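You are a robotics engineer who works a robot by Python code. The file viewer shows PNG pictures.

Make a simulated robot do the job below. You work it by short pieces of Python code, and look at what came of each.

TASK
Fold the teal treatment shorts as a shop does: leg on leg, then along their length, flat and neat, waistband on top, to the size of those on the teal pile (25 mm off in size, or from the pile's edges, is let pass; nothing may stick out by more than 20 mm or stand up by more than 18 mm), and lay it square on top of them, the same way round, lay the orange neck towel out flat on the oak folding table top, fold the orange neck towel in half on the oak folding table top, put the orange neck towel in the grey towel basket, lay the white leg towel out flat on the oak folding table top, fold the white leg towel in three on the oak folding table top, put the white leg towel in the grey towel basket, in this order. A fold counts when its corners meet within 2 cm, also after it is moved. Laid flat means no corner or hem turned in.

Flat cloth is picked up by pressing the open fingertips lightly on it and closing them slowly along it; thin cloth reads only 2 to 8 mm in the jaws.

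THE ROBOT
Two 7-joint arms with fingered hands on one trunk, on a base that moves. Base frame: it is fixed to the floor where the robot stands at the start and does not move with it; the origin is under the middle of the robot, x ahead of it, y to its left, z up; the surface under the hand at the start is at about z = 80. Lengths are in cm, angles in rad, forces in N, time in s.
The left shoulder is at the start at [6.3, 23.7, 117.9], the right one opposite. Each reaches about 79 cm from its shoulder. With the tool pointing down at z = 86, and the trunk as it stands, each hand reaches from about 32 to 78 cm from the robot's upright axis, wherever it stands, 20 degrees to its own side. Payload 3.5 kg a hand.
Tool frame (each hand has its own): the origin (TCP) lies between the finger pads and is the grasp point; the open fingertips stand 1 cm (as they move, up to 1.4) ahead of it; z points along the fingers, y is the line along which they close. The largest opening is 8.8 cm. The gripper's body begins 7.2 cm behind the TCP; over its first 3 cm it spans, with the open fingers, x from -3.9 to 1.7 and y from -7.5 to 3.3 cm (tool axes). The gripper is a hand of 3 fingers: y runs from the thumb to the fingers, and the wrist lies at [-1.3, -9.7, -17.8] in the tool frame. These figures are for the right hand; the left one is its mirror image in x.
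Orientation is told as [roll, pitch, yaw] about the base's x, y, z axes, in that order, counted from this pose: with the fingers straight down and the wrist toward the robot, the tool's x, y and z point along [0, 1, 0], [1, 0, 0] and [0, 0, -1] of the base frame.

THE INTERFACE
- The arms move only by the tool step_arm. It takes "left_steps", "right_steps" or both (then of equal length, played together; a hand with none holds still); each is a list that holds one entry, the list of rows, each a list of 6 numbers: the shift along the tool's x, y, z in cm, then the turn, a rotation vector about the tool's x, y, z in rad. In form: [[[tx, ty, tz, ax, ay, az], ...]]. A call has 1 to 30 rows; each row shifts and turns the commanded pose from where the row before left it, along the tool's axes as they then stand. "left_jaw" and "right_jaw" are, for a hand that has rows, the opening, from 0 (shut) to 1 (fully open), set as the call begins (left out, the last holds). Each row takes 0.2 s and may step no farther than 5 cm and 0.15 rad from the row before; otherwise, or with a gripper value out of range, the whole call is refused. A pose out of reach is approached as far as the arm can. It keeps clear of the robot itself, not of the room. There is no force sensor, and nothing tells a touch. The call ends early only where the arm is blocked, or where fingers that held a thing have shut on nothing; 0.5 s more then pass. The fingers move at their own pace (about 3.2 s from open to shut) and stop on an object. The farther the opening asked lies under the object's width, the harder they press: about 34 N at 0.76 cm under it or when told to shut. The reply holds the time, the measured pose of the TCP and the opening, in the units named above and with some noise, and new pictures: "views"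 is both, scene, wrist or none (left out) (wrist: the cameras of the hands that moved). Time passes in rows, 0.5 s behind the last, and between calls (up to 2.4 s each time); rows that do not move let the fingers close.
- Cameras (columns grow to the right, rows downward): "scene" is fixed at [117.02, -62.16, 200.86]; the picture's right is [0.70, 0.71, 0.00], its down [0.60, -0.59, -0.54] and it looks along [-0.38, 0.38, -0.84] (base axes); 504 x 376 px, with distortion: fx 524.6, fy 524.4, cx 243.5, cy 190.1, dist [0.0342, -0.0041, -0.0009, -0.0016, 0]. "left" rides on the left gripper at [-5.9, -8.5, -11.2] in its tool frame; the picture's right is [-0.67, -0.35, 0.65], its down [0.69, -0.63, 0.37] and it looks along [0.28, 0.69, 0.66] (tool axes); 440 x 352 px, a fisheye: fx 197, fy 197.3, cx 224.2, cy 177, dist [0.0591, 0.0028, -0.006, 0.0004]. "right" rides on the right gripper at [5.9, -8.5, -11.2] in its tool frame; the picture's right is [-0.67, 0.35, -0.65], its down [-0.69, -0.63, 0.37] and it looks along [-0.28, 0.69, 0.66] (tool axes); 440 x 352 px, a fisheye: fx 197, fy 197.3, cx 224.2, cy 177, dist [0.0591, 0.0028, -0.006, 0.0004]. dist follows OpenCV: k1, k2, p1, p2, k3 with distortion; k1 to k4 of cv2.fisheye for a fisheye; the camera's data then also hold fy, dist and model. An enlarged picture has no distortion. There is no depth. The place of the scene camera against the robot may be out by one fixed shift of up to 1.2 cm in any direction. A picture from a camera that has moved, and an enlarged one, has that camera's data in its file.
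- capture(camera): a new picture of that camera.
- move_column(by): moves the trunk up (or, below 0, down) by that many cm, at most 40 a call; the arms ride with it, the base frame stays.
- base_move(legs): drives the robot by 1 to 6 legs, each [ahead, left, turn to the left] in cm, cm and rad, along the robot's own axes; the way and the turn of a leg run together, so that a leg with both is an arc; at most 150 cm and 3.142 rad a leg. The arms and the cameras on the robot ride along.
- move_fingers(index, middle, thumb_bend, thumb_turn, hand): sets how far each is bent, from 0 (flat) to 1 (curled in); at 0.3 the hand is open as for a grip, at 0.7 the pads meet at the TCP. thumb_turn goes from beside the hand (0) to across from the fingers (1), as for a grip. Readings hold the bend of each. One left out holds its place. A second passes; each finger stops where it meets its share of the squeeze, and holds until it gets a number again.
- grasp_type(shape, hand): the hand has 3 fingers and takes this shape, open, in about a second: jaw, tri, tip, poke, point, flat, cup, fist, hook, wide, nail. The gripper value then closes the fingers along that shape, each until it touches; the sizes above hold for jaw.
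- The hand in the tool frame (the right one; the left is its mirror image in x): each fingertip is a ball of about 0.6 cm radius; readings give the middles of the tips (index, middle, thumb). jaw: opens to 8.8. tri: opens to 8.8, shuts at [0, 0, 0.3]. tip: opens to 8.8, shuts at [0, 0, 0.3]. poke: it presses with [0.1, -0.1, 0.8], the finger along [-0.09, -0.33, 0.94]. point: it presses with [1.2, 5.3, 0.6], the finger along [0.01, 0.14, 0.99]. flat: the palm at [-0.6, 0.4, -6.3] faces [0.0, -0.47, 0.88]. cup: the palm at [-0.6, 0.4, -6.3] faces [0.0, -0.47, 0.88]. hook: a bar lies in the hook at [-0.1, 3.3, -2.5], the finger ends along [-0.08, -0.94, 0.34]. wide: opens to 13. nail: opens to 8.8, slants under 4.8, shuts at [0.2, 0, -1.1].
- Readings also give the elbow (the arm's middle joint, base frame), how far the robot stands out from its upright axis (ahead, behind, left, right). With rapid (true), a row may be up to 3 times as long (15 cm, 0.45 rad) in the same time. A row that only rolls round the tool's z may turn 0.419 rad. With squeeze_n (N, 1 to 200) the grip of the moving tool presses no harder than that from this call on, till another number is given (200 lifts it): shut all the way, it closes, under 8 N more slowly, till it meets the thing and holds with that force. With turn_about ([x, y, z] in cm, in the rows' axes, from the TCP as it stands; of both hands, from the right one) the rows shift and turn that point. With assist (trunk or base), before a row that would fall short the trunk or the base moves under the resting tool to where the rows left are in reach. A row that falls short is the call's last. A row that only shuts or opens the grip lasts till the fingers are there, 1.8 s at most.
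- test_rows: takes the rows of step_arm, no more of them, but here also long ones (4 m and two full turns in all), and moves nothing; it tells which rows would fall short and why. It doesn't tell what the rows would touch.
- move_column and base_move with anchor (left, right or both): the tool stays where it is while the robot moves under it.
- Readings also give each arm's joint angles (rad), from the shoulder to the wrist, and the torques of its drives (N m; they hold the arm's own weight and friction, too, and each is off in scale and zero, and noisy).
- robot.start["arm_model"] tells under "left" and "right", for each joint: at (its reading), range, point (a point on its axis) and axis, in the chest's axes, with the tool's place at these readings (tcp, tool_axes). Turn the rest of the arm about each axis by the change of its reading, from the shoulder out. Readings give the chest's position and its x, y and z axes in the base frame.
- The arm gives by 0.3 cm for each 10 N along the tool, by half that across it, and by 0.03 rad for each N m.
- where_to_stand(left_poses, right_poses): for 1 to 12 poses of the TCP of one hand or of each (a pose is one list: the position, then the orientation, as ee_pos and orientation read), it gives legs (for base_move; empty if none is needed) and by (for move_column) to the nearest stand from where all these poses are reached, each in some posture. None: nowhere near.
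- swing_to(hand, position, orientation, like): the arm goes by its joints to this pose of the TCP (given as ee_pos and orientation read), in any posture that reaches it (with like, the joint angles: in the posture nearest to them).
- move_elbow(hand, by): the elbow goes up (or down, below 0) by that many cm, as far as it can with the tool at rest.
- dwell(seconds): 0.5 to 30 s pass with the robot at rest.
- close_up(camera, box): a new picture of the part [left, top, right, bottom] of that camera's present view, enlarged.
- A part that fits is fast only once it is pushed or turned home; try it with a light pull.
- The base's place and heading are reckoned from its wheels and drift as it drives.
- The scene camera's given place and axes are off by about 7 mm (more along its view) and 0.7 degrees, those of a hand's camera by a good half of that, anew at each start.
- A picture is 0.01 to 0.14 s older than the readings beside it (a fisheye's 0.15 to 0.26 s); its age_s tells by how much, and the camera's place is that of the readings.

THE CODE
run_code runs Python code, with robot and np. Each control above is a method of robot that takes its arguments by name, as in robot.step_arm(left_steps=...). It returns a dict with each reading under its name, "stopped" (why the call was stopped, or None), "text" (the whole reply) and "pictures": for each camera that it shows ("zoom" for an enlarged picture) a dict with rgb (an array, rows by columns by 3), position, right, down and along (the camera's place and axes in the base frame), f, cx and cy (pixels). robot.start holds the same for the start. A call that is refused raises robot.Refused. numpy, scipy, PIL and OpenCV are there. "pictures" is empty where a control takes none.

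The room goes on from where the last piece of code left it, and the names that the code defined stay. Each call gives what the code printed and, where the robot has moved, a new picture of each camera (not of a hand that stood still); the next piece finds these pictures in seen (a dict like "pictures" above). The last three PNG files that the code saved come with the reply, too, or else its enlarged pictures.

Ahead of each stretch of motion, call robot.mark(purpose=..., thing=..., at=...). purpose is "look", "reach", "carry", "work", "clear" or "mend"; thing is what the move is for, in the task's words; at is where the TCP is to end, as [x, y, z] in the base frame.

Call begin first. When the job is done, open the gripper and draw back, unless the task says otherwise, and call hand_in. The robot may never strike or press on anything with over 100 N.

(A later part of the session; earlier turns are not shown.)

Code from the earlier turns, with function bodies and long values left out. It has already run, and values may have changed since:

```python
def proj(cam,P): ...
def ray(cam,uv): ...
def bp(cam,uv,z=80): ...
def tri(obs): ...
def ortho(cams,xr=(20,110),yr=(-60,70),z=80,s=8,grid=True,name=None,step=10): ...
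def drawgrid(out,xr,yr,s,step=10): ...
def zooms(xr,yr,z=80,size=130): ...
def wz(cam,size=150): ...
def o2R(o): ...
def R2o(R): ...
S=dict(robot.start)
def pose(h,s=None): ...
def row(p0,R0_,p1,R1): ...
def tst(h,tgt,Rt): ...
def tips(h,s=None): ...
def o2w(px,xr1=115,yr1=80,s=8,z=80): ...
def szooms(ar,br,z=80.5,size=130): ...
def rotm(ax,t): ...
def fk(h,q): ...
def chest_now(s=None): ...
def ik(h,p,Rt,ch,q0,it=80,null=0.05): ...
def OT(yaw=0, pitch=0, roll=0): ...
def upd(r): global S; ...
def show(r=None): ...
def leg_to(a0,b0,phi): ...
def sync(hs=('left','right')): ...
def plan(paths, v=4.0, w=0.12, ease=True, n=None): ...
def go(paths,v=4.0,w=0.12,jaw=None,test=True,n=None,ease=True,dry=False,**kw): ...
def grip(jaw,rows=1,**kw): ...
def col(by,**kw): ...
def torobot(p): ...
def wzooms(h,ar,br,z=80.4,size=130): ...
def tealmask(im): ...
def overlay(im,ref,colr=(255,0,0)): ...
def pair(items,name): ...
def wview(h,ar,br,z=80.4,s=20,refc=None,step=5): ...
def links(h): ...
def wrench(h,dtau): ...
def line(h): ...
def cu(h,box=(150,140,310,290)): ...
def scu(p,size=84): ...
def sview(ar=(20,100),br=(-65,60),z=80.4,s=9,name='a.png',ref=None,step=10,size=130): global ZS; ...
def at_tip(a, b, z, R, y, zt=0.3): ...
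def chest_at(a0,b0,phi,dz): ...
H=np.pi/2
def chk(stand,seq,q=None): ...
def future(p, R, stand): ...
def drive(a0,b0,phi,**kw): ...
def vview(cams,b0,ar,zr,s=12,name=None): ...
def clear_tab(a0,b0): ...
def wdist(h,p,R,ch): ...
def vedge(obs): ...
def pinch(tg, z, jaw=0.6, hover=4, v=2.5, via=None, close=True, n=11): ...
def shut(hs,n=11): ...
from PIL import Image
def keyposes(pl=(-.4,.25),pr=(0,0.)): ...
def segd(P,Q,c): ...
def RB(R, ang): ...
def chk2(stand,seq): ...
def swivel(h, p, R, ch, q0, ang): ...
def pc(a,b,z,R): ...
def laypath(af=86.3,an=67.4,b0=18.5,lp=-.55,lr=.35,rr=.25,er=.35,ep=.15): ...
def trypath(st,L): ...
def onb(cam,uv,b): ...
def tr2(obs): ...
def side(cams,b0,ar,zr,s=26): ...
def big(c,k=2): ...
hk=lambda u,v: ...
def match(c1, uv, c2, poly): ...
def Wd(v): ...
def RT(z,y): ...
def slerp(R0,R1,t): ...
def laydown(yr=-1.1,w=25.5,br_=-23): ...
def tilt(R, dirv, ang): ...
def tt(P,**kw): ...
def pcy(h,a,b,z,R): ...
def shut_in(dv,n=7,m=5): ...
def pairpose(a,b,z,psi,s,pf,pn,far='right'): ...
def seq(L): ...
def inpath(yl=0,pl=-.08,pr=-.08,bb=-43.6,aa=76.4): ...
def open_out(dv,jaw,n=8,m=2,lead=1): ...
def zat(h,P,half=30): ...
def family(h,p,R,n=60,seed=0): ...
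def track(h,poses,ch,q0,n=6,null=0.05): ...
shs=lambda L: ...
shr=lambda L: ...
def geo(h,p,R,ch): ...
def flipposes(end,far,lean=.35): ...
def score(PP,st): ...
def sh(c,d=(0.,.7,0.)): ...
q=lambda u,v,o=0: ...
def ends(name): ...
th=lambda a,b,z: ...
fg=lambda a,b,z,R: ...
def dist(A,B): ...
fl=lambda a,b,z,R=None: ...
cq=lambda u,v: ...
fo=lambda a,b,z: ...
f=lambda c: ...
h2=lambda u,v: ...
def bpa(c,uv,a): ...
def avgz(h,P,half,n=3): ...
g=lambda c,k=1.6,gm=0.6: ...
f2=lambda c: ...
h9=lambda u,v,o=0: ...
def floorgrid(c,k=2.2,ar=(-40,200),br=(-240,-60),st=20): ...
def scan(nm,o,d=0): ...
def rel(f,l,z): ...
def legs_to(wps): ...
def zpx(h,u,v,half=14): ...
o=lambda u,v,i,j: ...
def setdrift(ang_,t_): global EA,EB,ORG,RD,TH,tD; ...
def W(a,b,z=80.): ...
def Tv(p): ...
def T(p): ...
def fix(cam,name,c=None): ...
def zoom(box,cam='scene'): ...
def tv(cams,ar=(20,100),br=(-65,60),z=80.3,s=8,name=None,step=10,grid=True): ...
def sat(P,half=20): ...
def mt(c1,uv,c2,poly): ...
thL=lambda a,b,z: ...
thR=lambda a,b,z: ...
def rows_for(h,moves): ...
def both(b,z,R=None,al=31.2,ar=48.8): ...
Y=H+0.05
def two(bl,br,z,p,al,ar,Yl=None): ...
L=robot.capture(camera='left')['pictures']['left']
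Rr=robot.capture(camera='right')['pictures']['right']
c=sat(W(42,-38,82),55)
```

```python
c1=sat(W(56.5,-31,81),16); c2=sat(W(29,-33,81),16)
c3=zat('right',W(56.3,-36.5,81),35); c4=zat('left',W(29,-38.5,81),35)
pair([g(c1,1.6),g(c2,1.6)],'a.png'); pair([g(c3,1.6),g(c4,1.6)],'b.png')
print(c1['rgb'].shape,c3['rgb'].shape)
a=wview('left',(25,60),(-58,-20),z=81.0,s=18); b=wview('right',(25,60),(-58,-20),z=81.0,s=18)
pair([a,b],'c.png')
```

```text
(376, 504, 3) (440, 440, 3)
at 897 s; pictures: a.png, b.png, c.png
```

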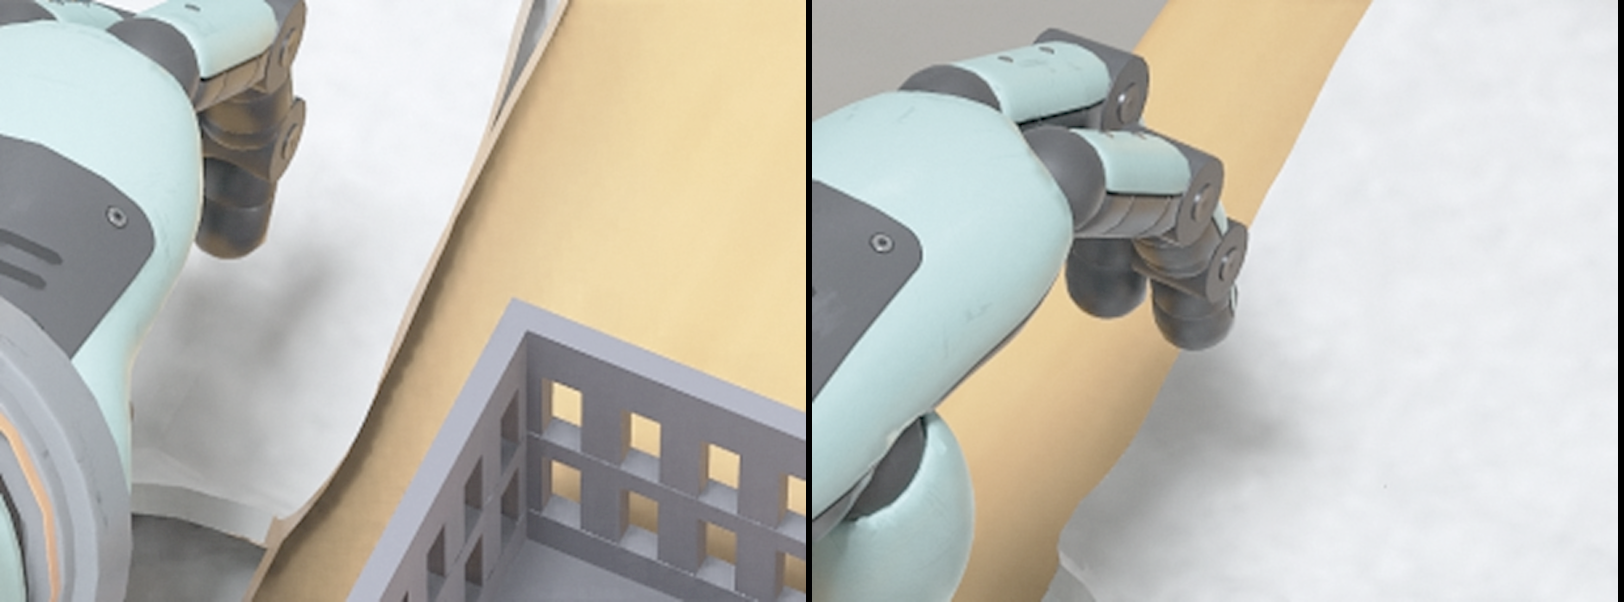

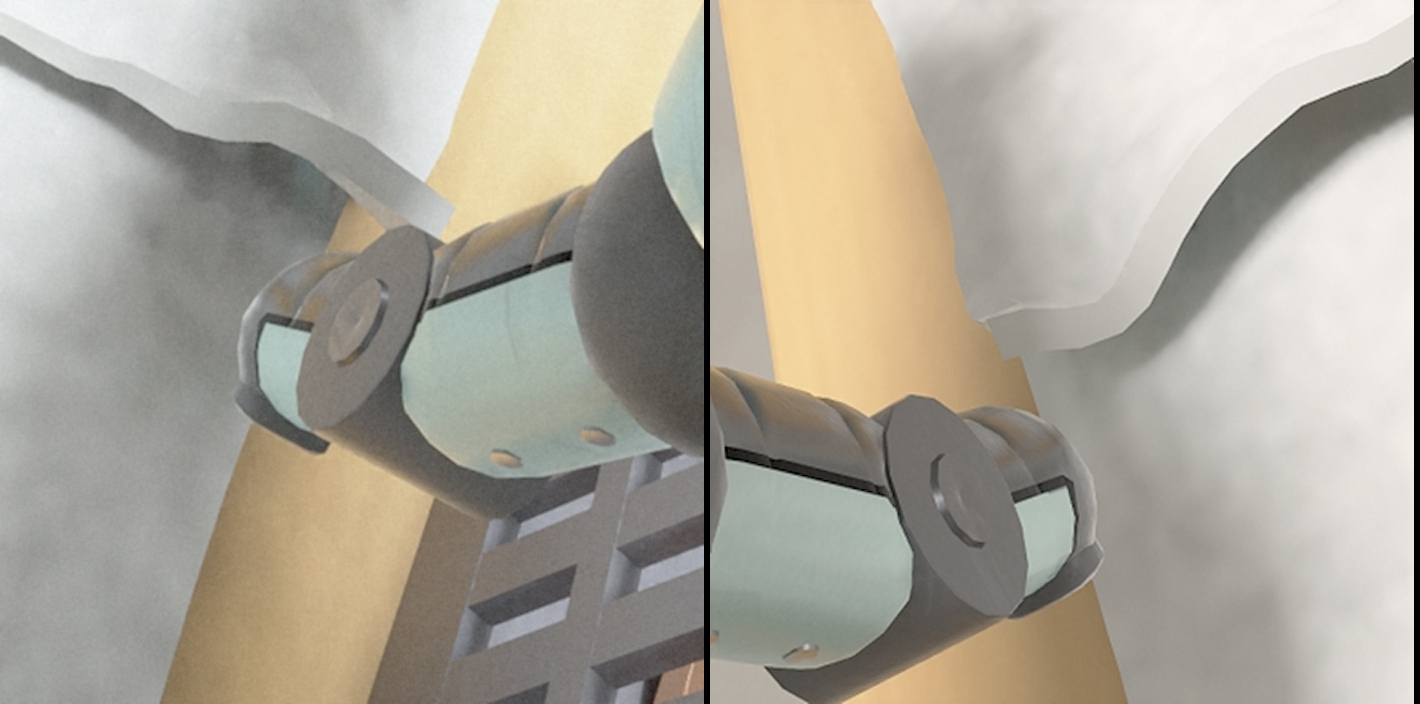

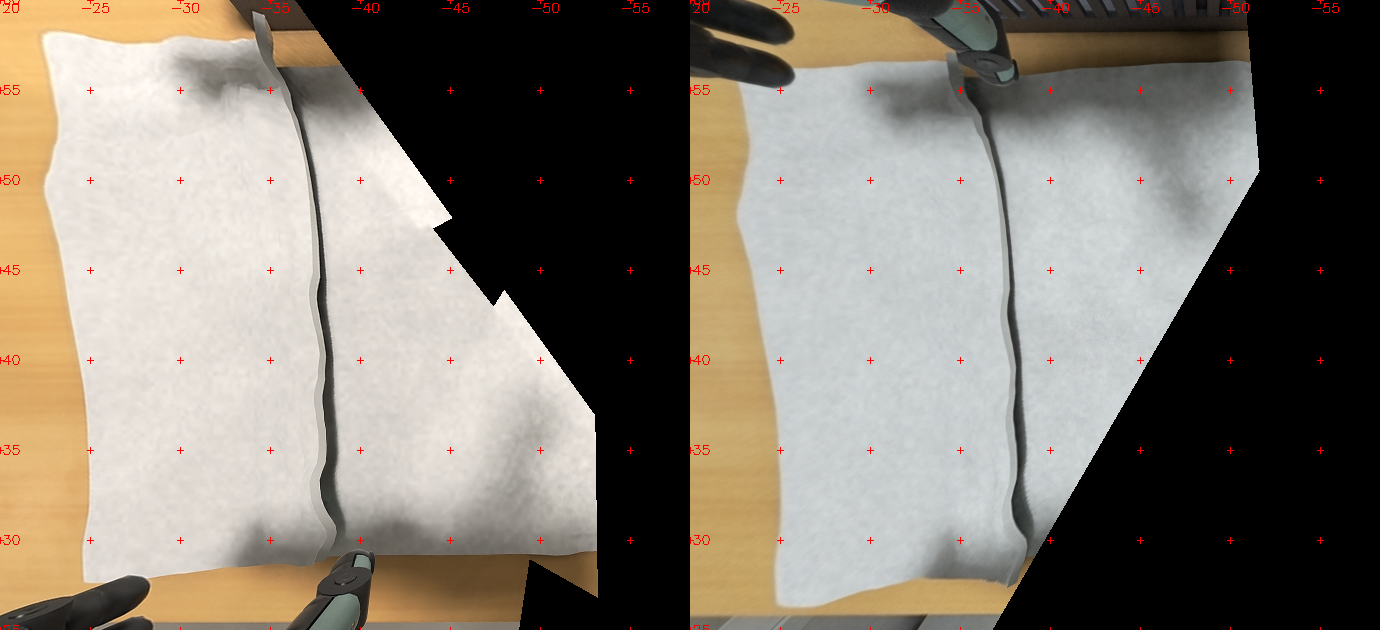

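```python
print('far B',tr2([(c1,q(272,532)),(c3,q(447,220))]))
c5=zat('left',W(56.3,-36,82),14); c6=sat(W(29,-38,81),10); c7=zat('right',W(29,-38.5,81),14)
pair([g(c5,1.3),g(c6,1.3),g(c7,1.3)],'a.png')
c8=sat(W(56,-25,81),10); c9=sat(W(28,-26,81),10)
pair([g(c8,1.6),g(c9,1.6)],'b.png')
```

```text
far B (array([ 56.5, -35.6,  82. ]), (array([0.12, 0.12]),))
at 897 s; pictures: a.png, b.png
```

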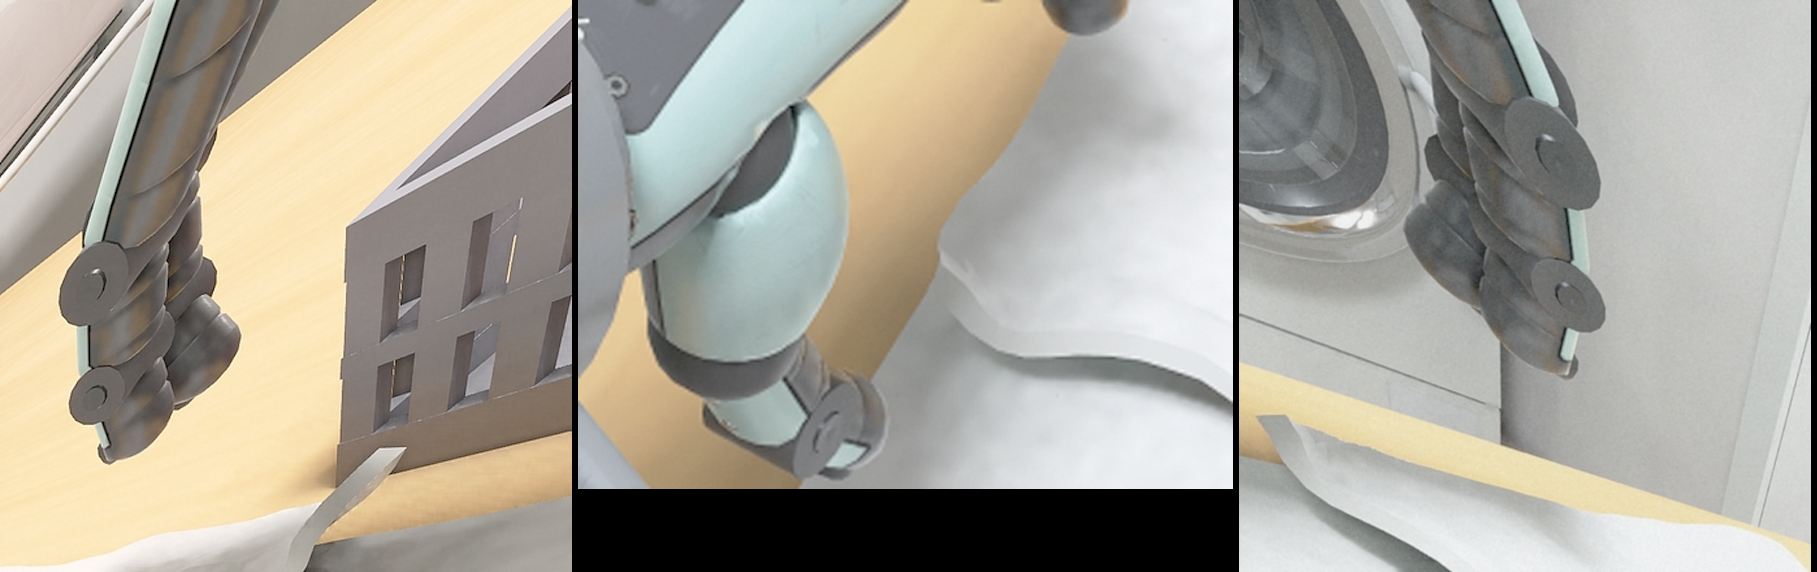

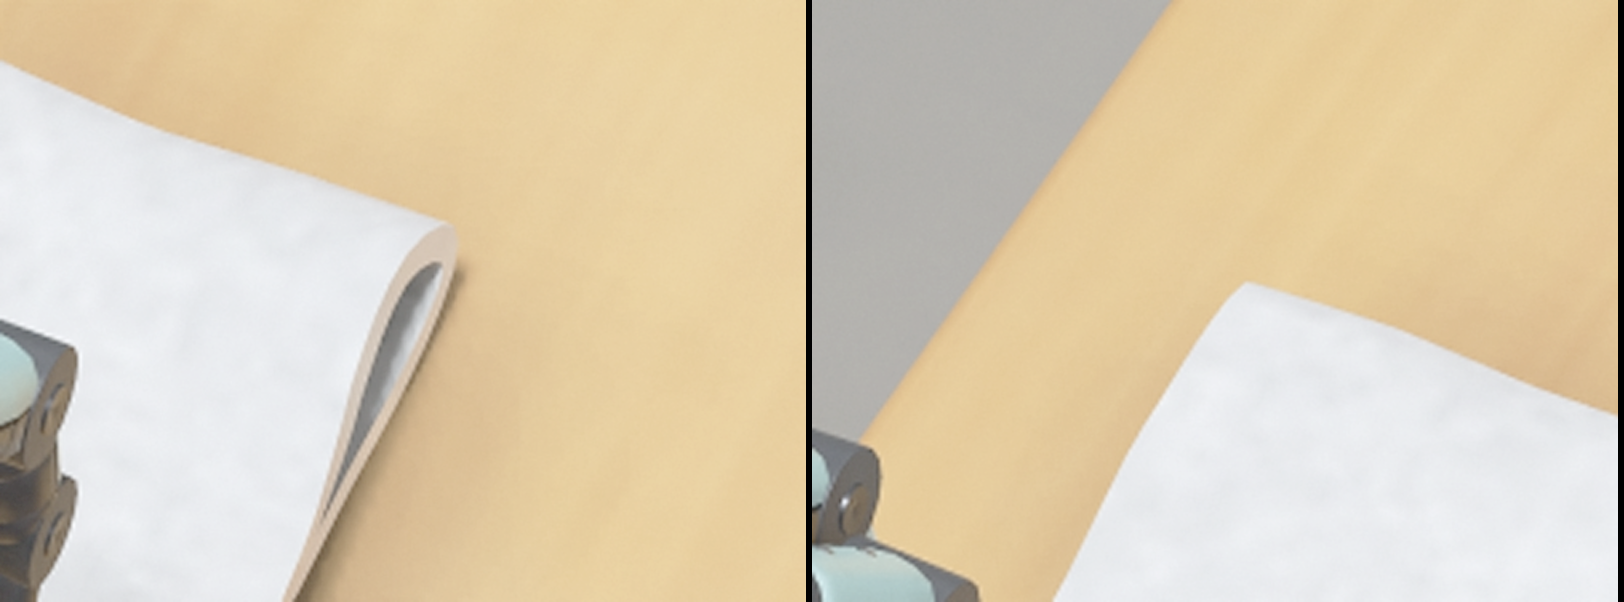

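```python
t13=lambda u,v,o=0:((u-o)/1.3,v/1.3)
print('near B',tr2([(c4,q(995,338,710)),(c6,t13(942,280,578)),(c7,t13(1272,418,1239))]))
print('near B2',tr2([(c4,q(1108,318,710)),(c6,t13(1010,342,578))]))
print('far B',tr2([(c1,q(272,532)),(c3,q(447,220)),(c5,t13(395,450))]))
print('far B2',tr2([(c1,q(165,500)),(c3,q(285,125))]))
print(S['left_fingertips'],S['right_fingertips'])
print([T(p).round(1) for p in tips('left')],[T(p).round(1) for p in tips('right')])
print(Y,H)
```

```text
near B (array([ 30. , -39.1,  82.6]), (array([0.16, 0.21, 0.07]),))
near B2 (array([ 30.7, -38.8,  81.3]), (array([0.19, 0.19]),))
far B (array([ 56.6, -36.1,  82.5]), (array([0.16, 0.37, 0.28]),))
far B2 (array([ 54.6, -35.3,  81. ]), (array([0.13, 0.13]),))
[[-0.54, 3.15, 0.33], [0.89, 3.3, 0.4], [0.03, -3.3, 0.24]] [[0.48, 3.23, 0.23], [-0.85, 3.19, 0.35], [-0.03, -3.29, 0.33]]
[array([ 31.4, -36.5,  86.8]), array([ 30. , -36.4,  86.8]), array([ 31.2, -42.8,  85.3])] [array([ 53.5, -34.3,  86.9]), array([ 54.8, -34.2,  86.8]), array([ 54.3, -40.5,  85.2])]
1.6207963267948966 1.5707963267948966
at 897 s; pictures: none, as the robot has not moved
```

```python
print('near B',tr2([(c4,q(995,338,710)),(c6,t13(942,280,578))]))
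for z in (80.6,81,81.5,82):
    print(z,'near',T(bp(c4,q(995,338,710),z)).round(1),T(bp(c6,t13(942,280,578),z)).round(1),T(bp(c7,t13(1272,418,1239),z)).round(1),'| far',T(bp(c1,q(272,532),z)).round(1),T(bp(c3,q(447,220),z)).round(1),T(bp(c5,t13(395,450),z)).round(1))
# check of the cameras against each other on the known fingertips
for h,c in (('left',c6),):
    print([ (proj(c,p)*1.3).round() for p in tips(h)])
print([ (proj(c1,p)*1.6).round() for p in tips('right')],[ (proj(c5,p)*1.3).round() for p in tips('right')],[ (proj(c7,p)*1.3).round() for p in tips('left')],[ (proj(c3,p)*1.6).round() for p in tips('right')],[ (proj(c4,p)*1.6).round() for p in tips('left')])
```

```text
near B (array([ 29.8, -38.8,  82.2]), (array([0.17, 0.17]),))
80.6 near [ 28.6 -37.4  80.6] [ 29.2 -37.9  80.6] [ 27.  -37.6  80.6] | far [ 56.2 -35.   80.6] [ 57.3 -34.1  80.6] [ 59.7 -34.1  80.6]
81 near [ 28.8 -37.8  81. ] [ 29.4 -38.1  81. ] [ 27.6 -37.9  81. ] | far [ 56.3 -35.2  81. ] [ 57.1 -34.5  81. ] [ 59.1 -34.5  81. ]
81.5 near [ 29.2 -38.2  81.5] [ 29.6 -38.4  81.5] [ 28.3 -38.3  81.5] | far [ 56.4 -35.5  81.5] [ 56.8 -35.   81.5] [ 58.4 -35.1  81.5]
82 near [ 29.5 -38.6  82. ] [ 29.9 -38.6  82. ] [ 29.1 -38.7  82. ] | far [ 56.6 -35.7  82. ] [ 56.5 -35.5  82. ] [ 57.6 -35.6  82. ]
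[array([488.,  -4.]), array([399., -46.]), array([237., 415.])]
[array([108., 185.]), array([197., 223.]), array([-42., 627.])] [array([130., 436.]), array([185., 387.]), array([650., 326.])] [array([290., 342.]), array([229., 279.]), array([-500.,  111.])] [array([ 599., -237.]), array([ 676., -144.]), array([335., 370.])] [array([  50., -120.]), array([-43., -35.]), array([280., 520.])]
at 897 s; pictures: none, as the robot has not moved
```

```python
robot.mark(purpose='reach',thing='white leg towel',at=W(55.5,-35.5,82.1).tolist())
Rl=OT(Y,-0.25); Rp=OT(H-0.03,-0.45)
r=go({'left':[at_tip(30.8,-39.5,84.6,Rl,-3.3,.25),at_tip(30.5,-37.9,82.9,Rl,-3.3,.25)],
      'right':[at_tip(55.2,-38.6,82.6,Rp,-2.0),at_tip(55.5,-37.3,81.2,Rp,-2.0)]},jaw={'right':.3},n=7)
show(); print([T(p).round(1) for p in tips('left')],[T(p).round(1) for p in tips('right')])
c3=zat('right',W(55.8,-35.8,81.5),35); c4=zat('left',W(29.7,-38.5,81.5),35)
pair([g(c3,1.6),g(c4,1.6)],'b.png')
c5=zat('left',W(55.8,-36,82),14); c1=sat(W(57,-38,84),22); c7=zat('right',W(29.7,-38.5,82),14)
pair([g(c5,1.3),g(c1,1.3),g(c7,1.3)],'a.png')
```

```text
left T [ 30.33 -34.74  83.98] rpy [-0.002 -0.253  1.623] w 5.24 q [2.09, 1.11, -1.5, 2.2, 1.36, -1.72, 2.25] elb [  2. -54. 104.]
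right T [ 55.51 -35.63  82.3 ] rpy [ 0.004 -0.45   1.543] w 2.51 q [1.96, 1.27, -1.57, 2.4, 1.01, -1.76, 2.37] elb [ 84. -56. 102.]
t 898.7 base [ 41.1 -93.8] 90.7 chest [67.05, -64.05, 96.13] pitch 0.41 travel [-6.0, 39.4] stopped None
[array([ 30.7, -31.6,  84.5]), array([ 29.3, -31.5,  84.4]), array([ 30.5, -37.9,  82.9])] [array([ 55.1, -33.8,  82.9]), array([ 56.4, -33.7,  82.9]), array([ 55.4, -37.2,  81.3])]
Traceback (most recent call last):
  File "code366", line 8, in <module>
    c5=zat('left',W(55.8,-36,82),14); c1=sat(W(57,-38,84),22); c7=zat('right',W(29.7,-38.5,82),14)
  File "code170", line 8, in zat
    return zoom([int(max(0,u-half)),int(max(0,v-half)),int(min(439,u+half)),int(min(351,v+half))],h)
  File "code337", line 17, in zoom
    def zoom(box,cam='scene'): return fix(robot.close_up(camera=cam,box=[int(b) for b in box])['pictures']['zoom'],cam)
                                          ~~~~~~~~~~~~~~^^^^^^^^^^^^^^^^^^^^^^^^^^^^^^^^^^^^^^
Refused: 441 is not a number from 0 to 440
at 899 s; pictures: scene, right, left, b.png
```

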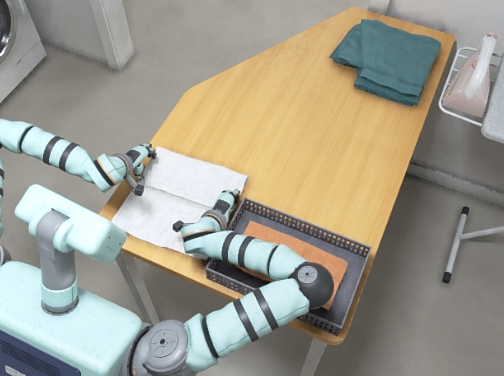

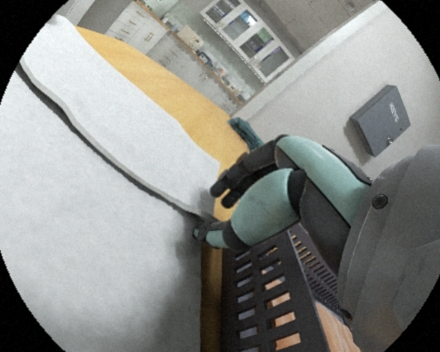

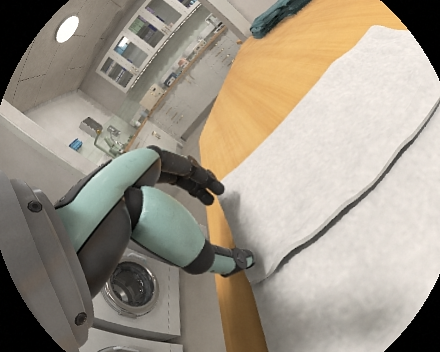

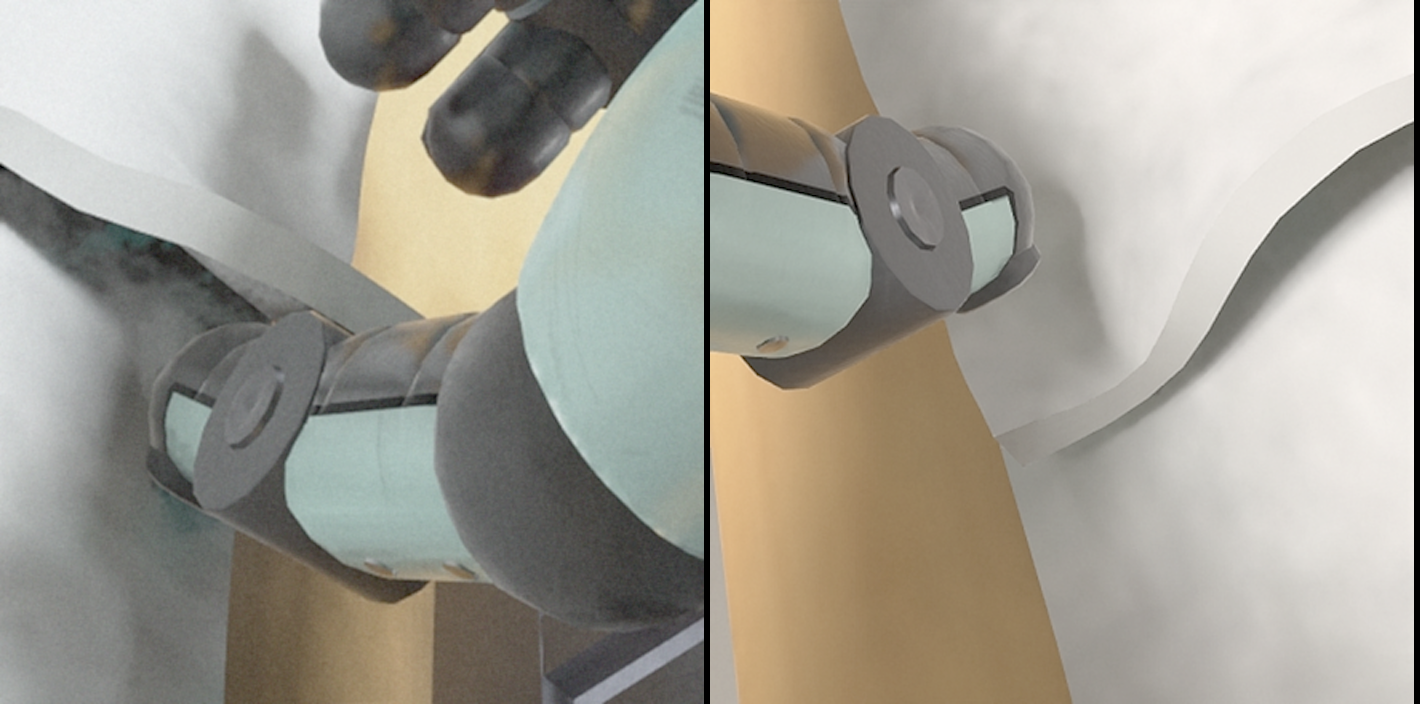

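```python
print('near B',tr2([(c4,q(1010,447,710)),(c6,t13(942,280,578))]), tr2([(c4,q(1010,447,710)),(c7,t13(1272,418,1239))]))
for z in (80.6,81,81.5,82):
    print(z,'near',T(bp(c4,q(1010,447,710),z)).round(1),T(bp(c4,q(1160,375,710),z)).round(1),'| far',T(bp(c3,q(330,290),z)).round(1),T(bp(c3,q(180,215),z)).round(1))
c1=sat(W(57,-38,84),22); c6n=sat(W(29.5,-38,81.5),10)
pair([g(c1,1.5),g(c6n,1.5)],'a.png')
```

```text
near B (array([ 29.6, -38.7,  81.5]), (array([0.25, 0.25]),)) (array([ 30.7, -39.6,  83.1]), (array([0.13, 0.13]),))
80.6 near [ 29.  -38.5  80.6] [ 30.7 -38.6  80.6] | far [ 56.6 -33.7  80.6] [ 54.8 -34.5  80.6]
81 near [ 29.3 -38.7  81. ] [ 30.9 -38.8  81. ] | far [ 56.3 -34.4  81. ] [ 54.5 -35.1  81. ]
81.5 near [ 29.6 -38.9  81.5] [ 31.2 -39.1  81.5] | far [ 55.9 -35.3  81.5] [ 54.2 -35.9  81.5]
82 near [ 30.  -39.2  82. ] [ 31.5 -39.4  82. ] | far [ 55.4 -36.1  82. ] [ 53.9 -36.7  82. ]
at 899 s; pictures: a.png
```

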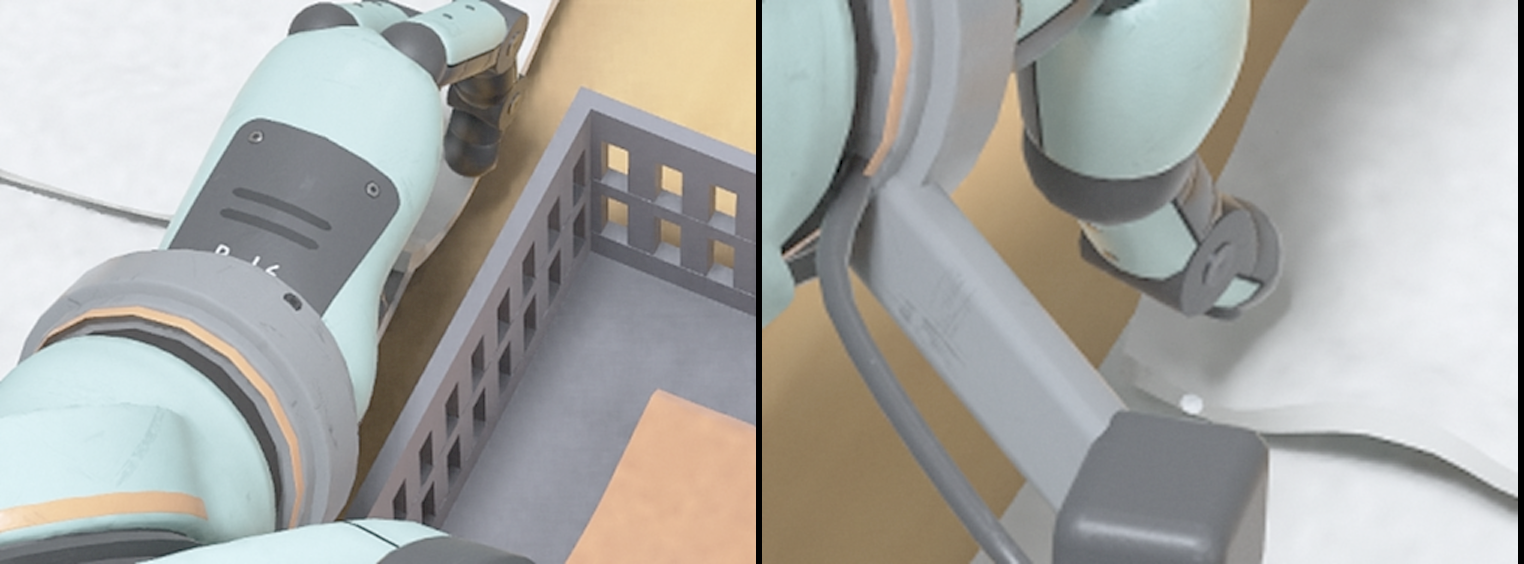

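```python
c1=sat(W(56.5,-35.6,81.8),6); c3=zat('right',W(55.8,-35.8,81.5),22)
pair([g(c1,1.6),g(c3,1.6)],'a.png')
for P in [(56.5,-35.6,82),(56.8,-36.2,80.8)]: print((proj(c1,W(*P))*1.6).round(),(proj(c3,W(*P))*1.6).round()+[812,0])
```

```text
[414. 296.] [1261.  334.]
[416. 408.] [1142.  540.]
at 899 s; pictures: a.png
```

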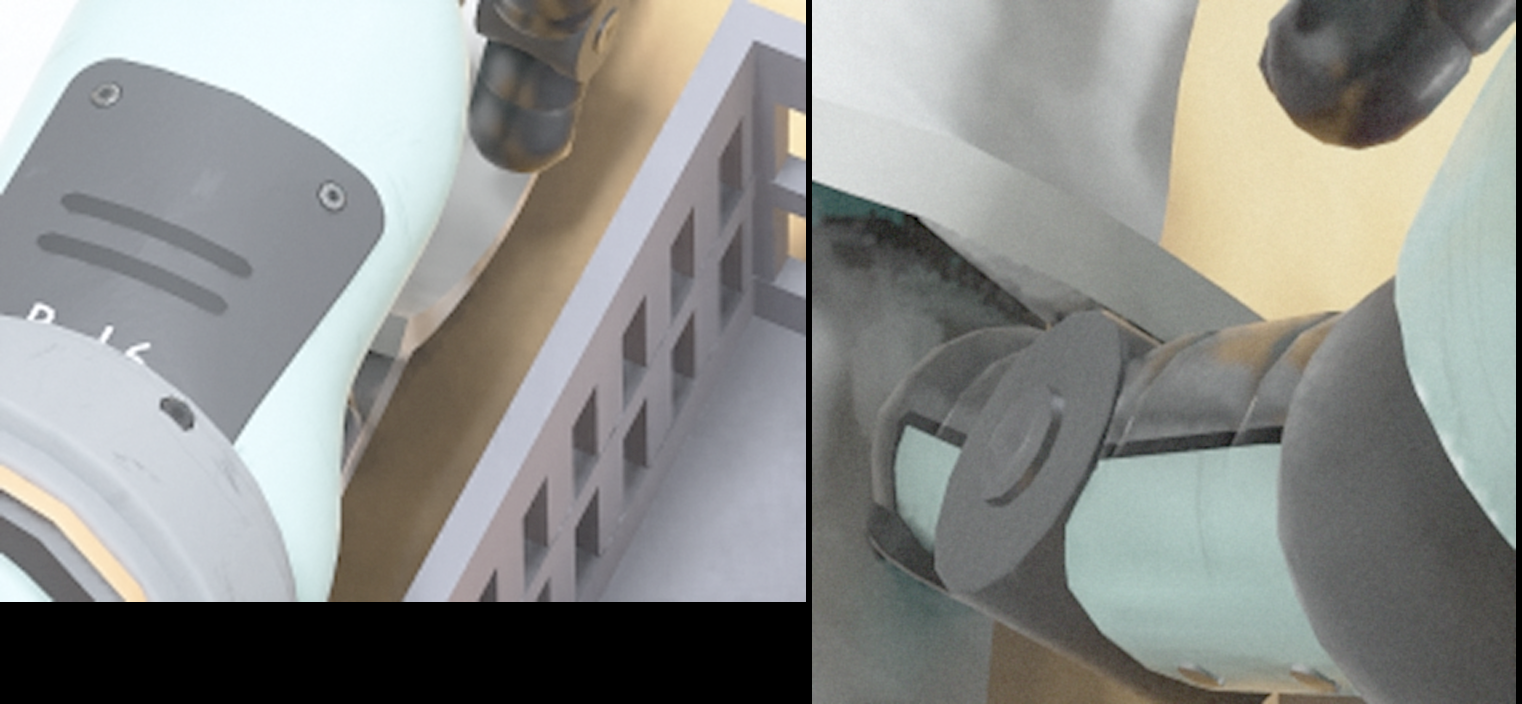

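```python
robot.mark(purpose='work',thing='white leg towel',at=W(55.6,-36.3,81.6).tolist())
go({'right':[at_tip(55.55,-35.9,81.0,Rp,-1.9)]},n=3)
yv=Tv(Rp[:,1]); print(yv)
shut_in({'right':-1.05*yv},n=5,m=3)
print([T(p).round(1) for p in tips('right')])
c3=zat('right',W(55.5,-35.3,81.5),35); c1=sat(W(55,-31,81.5),16)
pair([g(c3,1.6),g(c1,1.6)],'a.png')
```

```text
[0.02700936 0.90004193 0.43496553]
r z 81.86 dz 0.22 a 55.50 b -35.25 tq [8.38, 2.75, 3.36, 0.12, 0.34, 0.21, -0.04] tipz [81.72 81.53 81.19] 0.0 [[0.49, 0.32, 0.31], [-1.01, 0.42, 0.57], [0.03, -0.83, 0.34]]
[array([ 55. , -34.8,  81.7]), array([ 56.5, -34.7,  81.5]), array([ 55.5, -35.8,  81.2])]
at 902 s; pictures: scene, right, a.png
```

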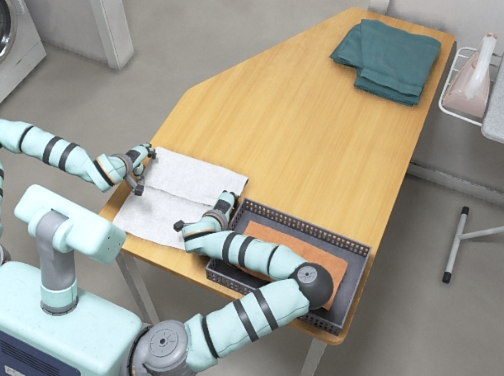

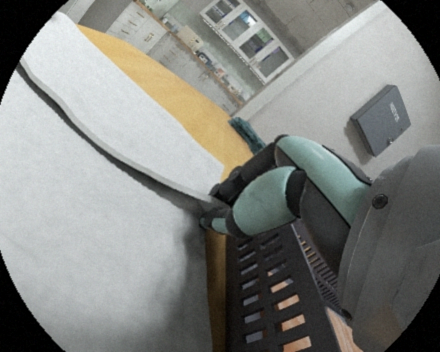

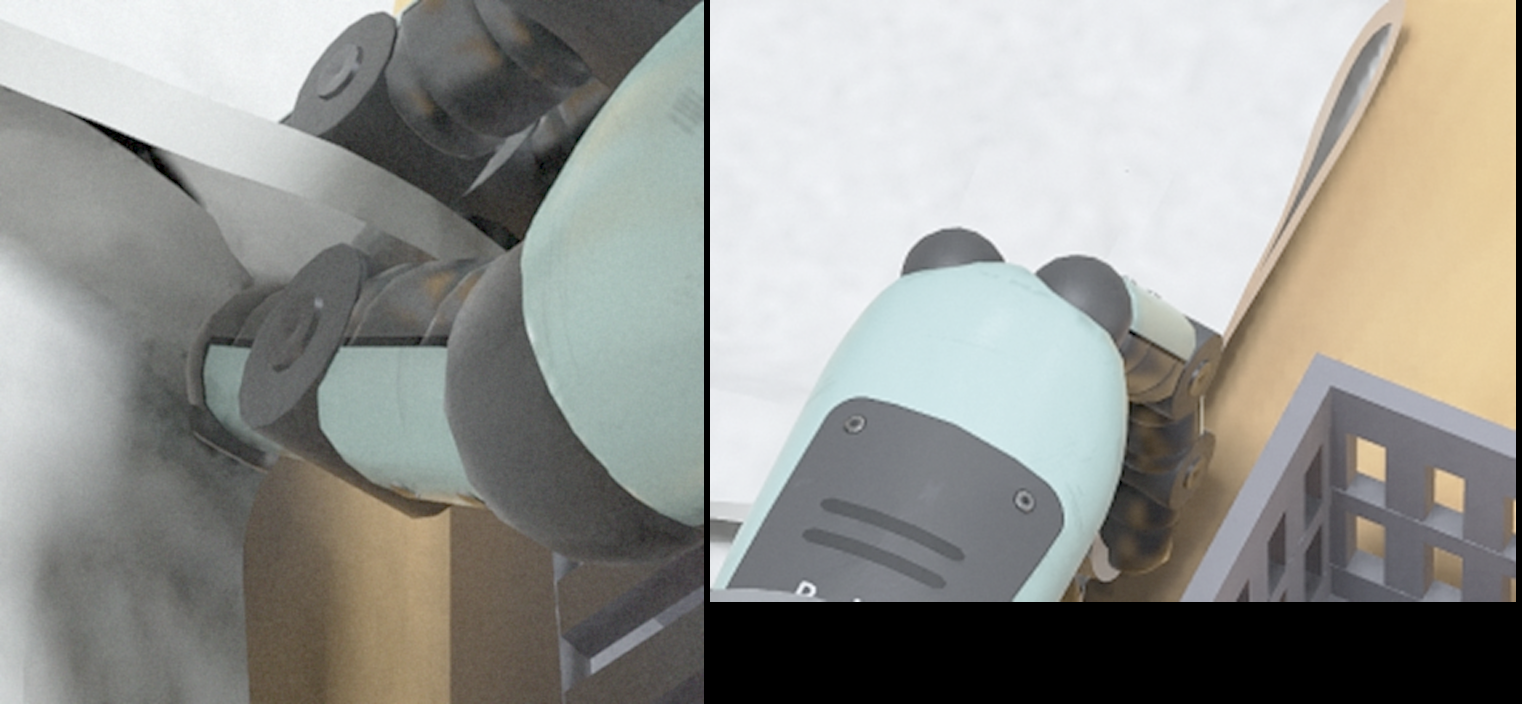

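```python
im=sview((22,62),(-60,-18),z=80.8,s=18,step=5,name='a.png')
c3=zat('right',W(52,-37,81),75); c5=zoom([330,0,440,150],'left')
pair([g(c3,1.8),g(c5,1.8)],'b.png')
```

```text
at 902 s; pictures: a.png, b.png
```

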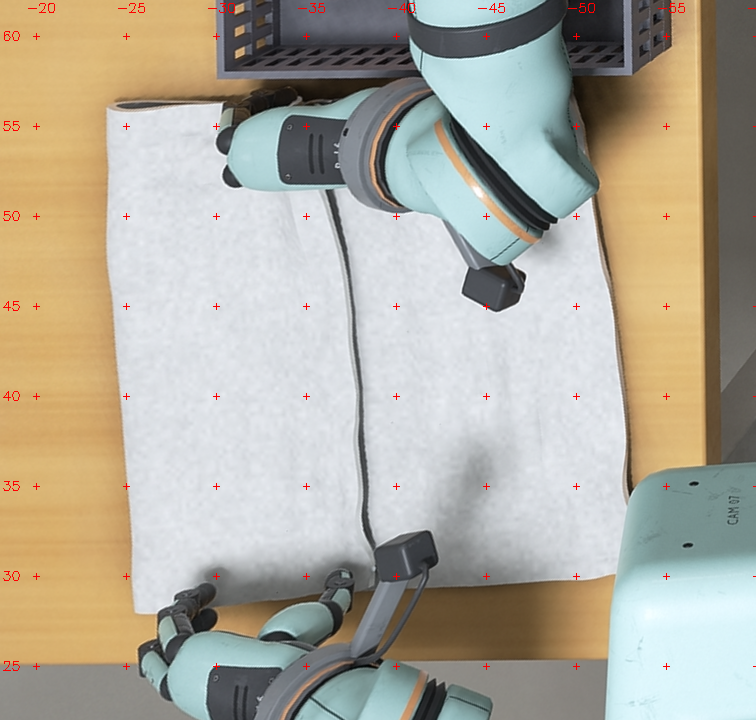

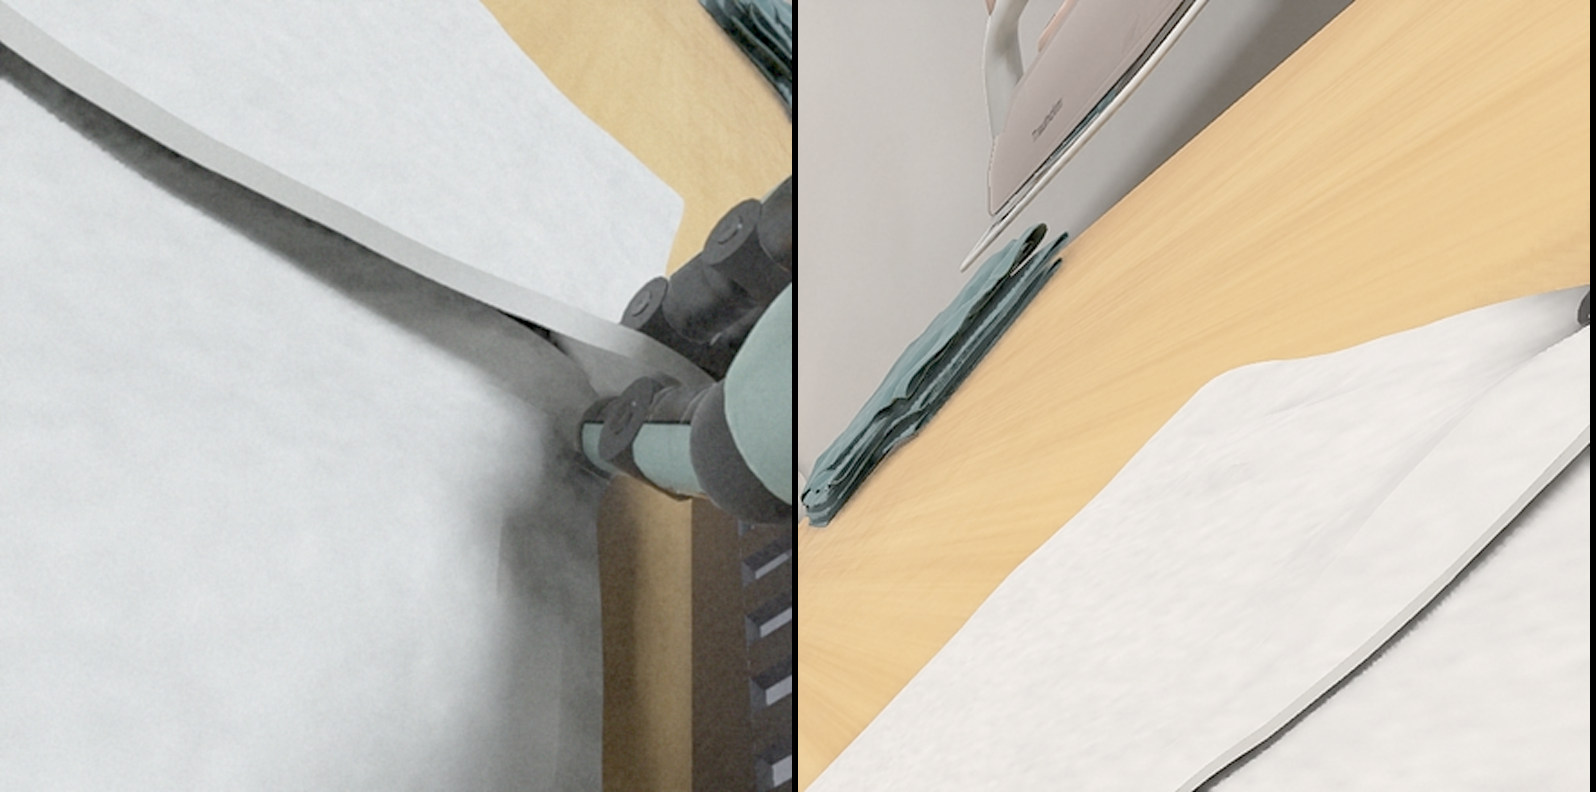

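```python
r=upd(robot.step_arm(right_steps=[rows_for('right',[((0.05,-1.45,0.0),4),((0,0,0),1)])]))
print(line('right'),[T(p).round(1) for p in tips('right')])
im=sview((22,62),(-60,-18),z=80.8,s=18,step=5,name='a.png')
c3=zat('right',W(52,-38,81),75); c1=sat(W(55,-30,81.5),18)
pair([g(c3,1.6),g(c1,1.6)],'b.png')
```

```text
r z 81.85 dz 0.21 a 55.54 b -36.66 tq [7.98, 2.61, 3.39, 0.52, 0.45, 0.26, -0.02] tipz [81.64 81.52 81.25] [array([ 55.1, -36.2,  81.6]), array([ 56.6, -36.1,  81.5]), array([ 55.5, -37.1,  81.2])]
at 903 s; pictures: scene, right, a.png, b.png
```

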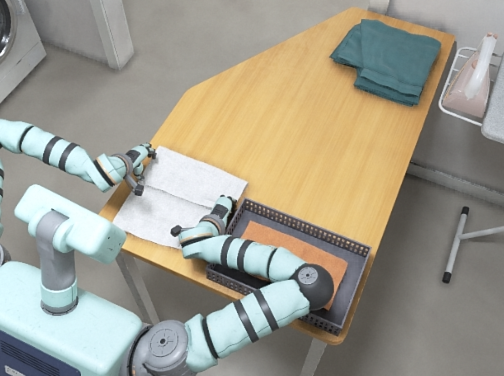

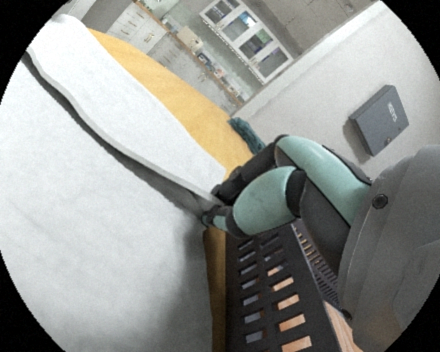

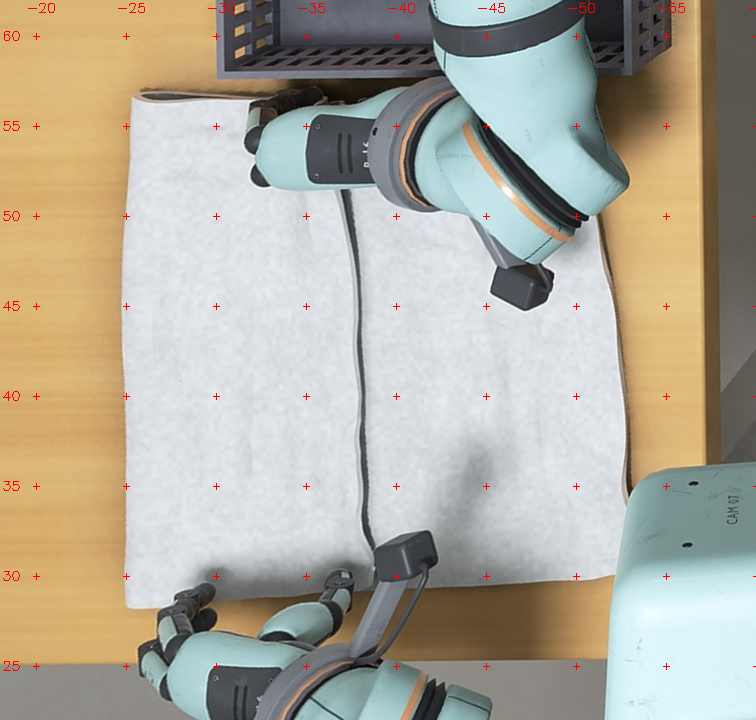

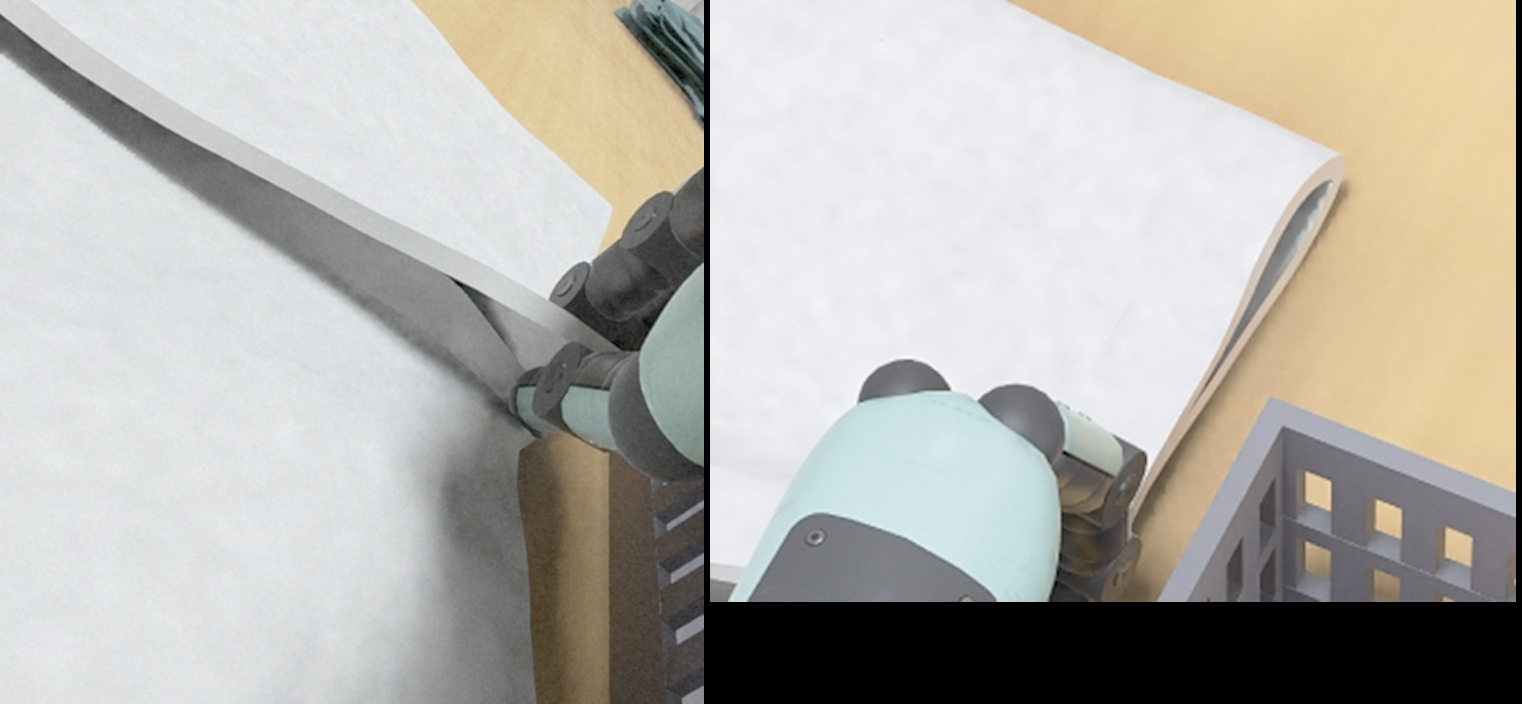

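```python
open_out({'right':(0.0,-1.2,0.58)},0.3,n=5,m=2,lead=0)
im=sview((22,62),(-60,-18),z=80.8,s=18,step=5,name='a.png')
c3=zat('right',W(52,-38,81),75); c1=sat(W(55,-32,81.5),18)
pair([g(c3,1.6),g(c1,1.6)],'b.png')
```

```text
r z 82.28 dz 0.06 a 55.57 b -38.00 tq [9.74, 2.59, 4.26, -0.86, -0.13, -0.1, -0.03] tipz [82.84 82.85 81.07] 2.77 [array([ 55.1, -36.2,  82.8]), array([ 56.5, -36. ,  82.9]), array([ 55.5, -39.9,  81.1])]
at 905 s; pictures: scene, right, a.png, b.png
```

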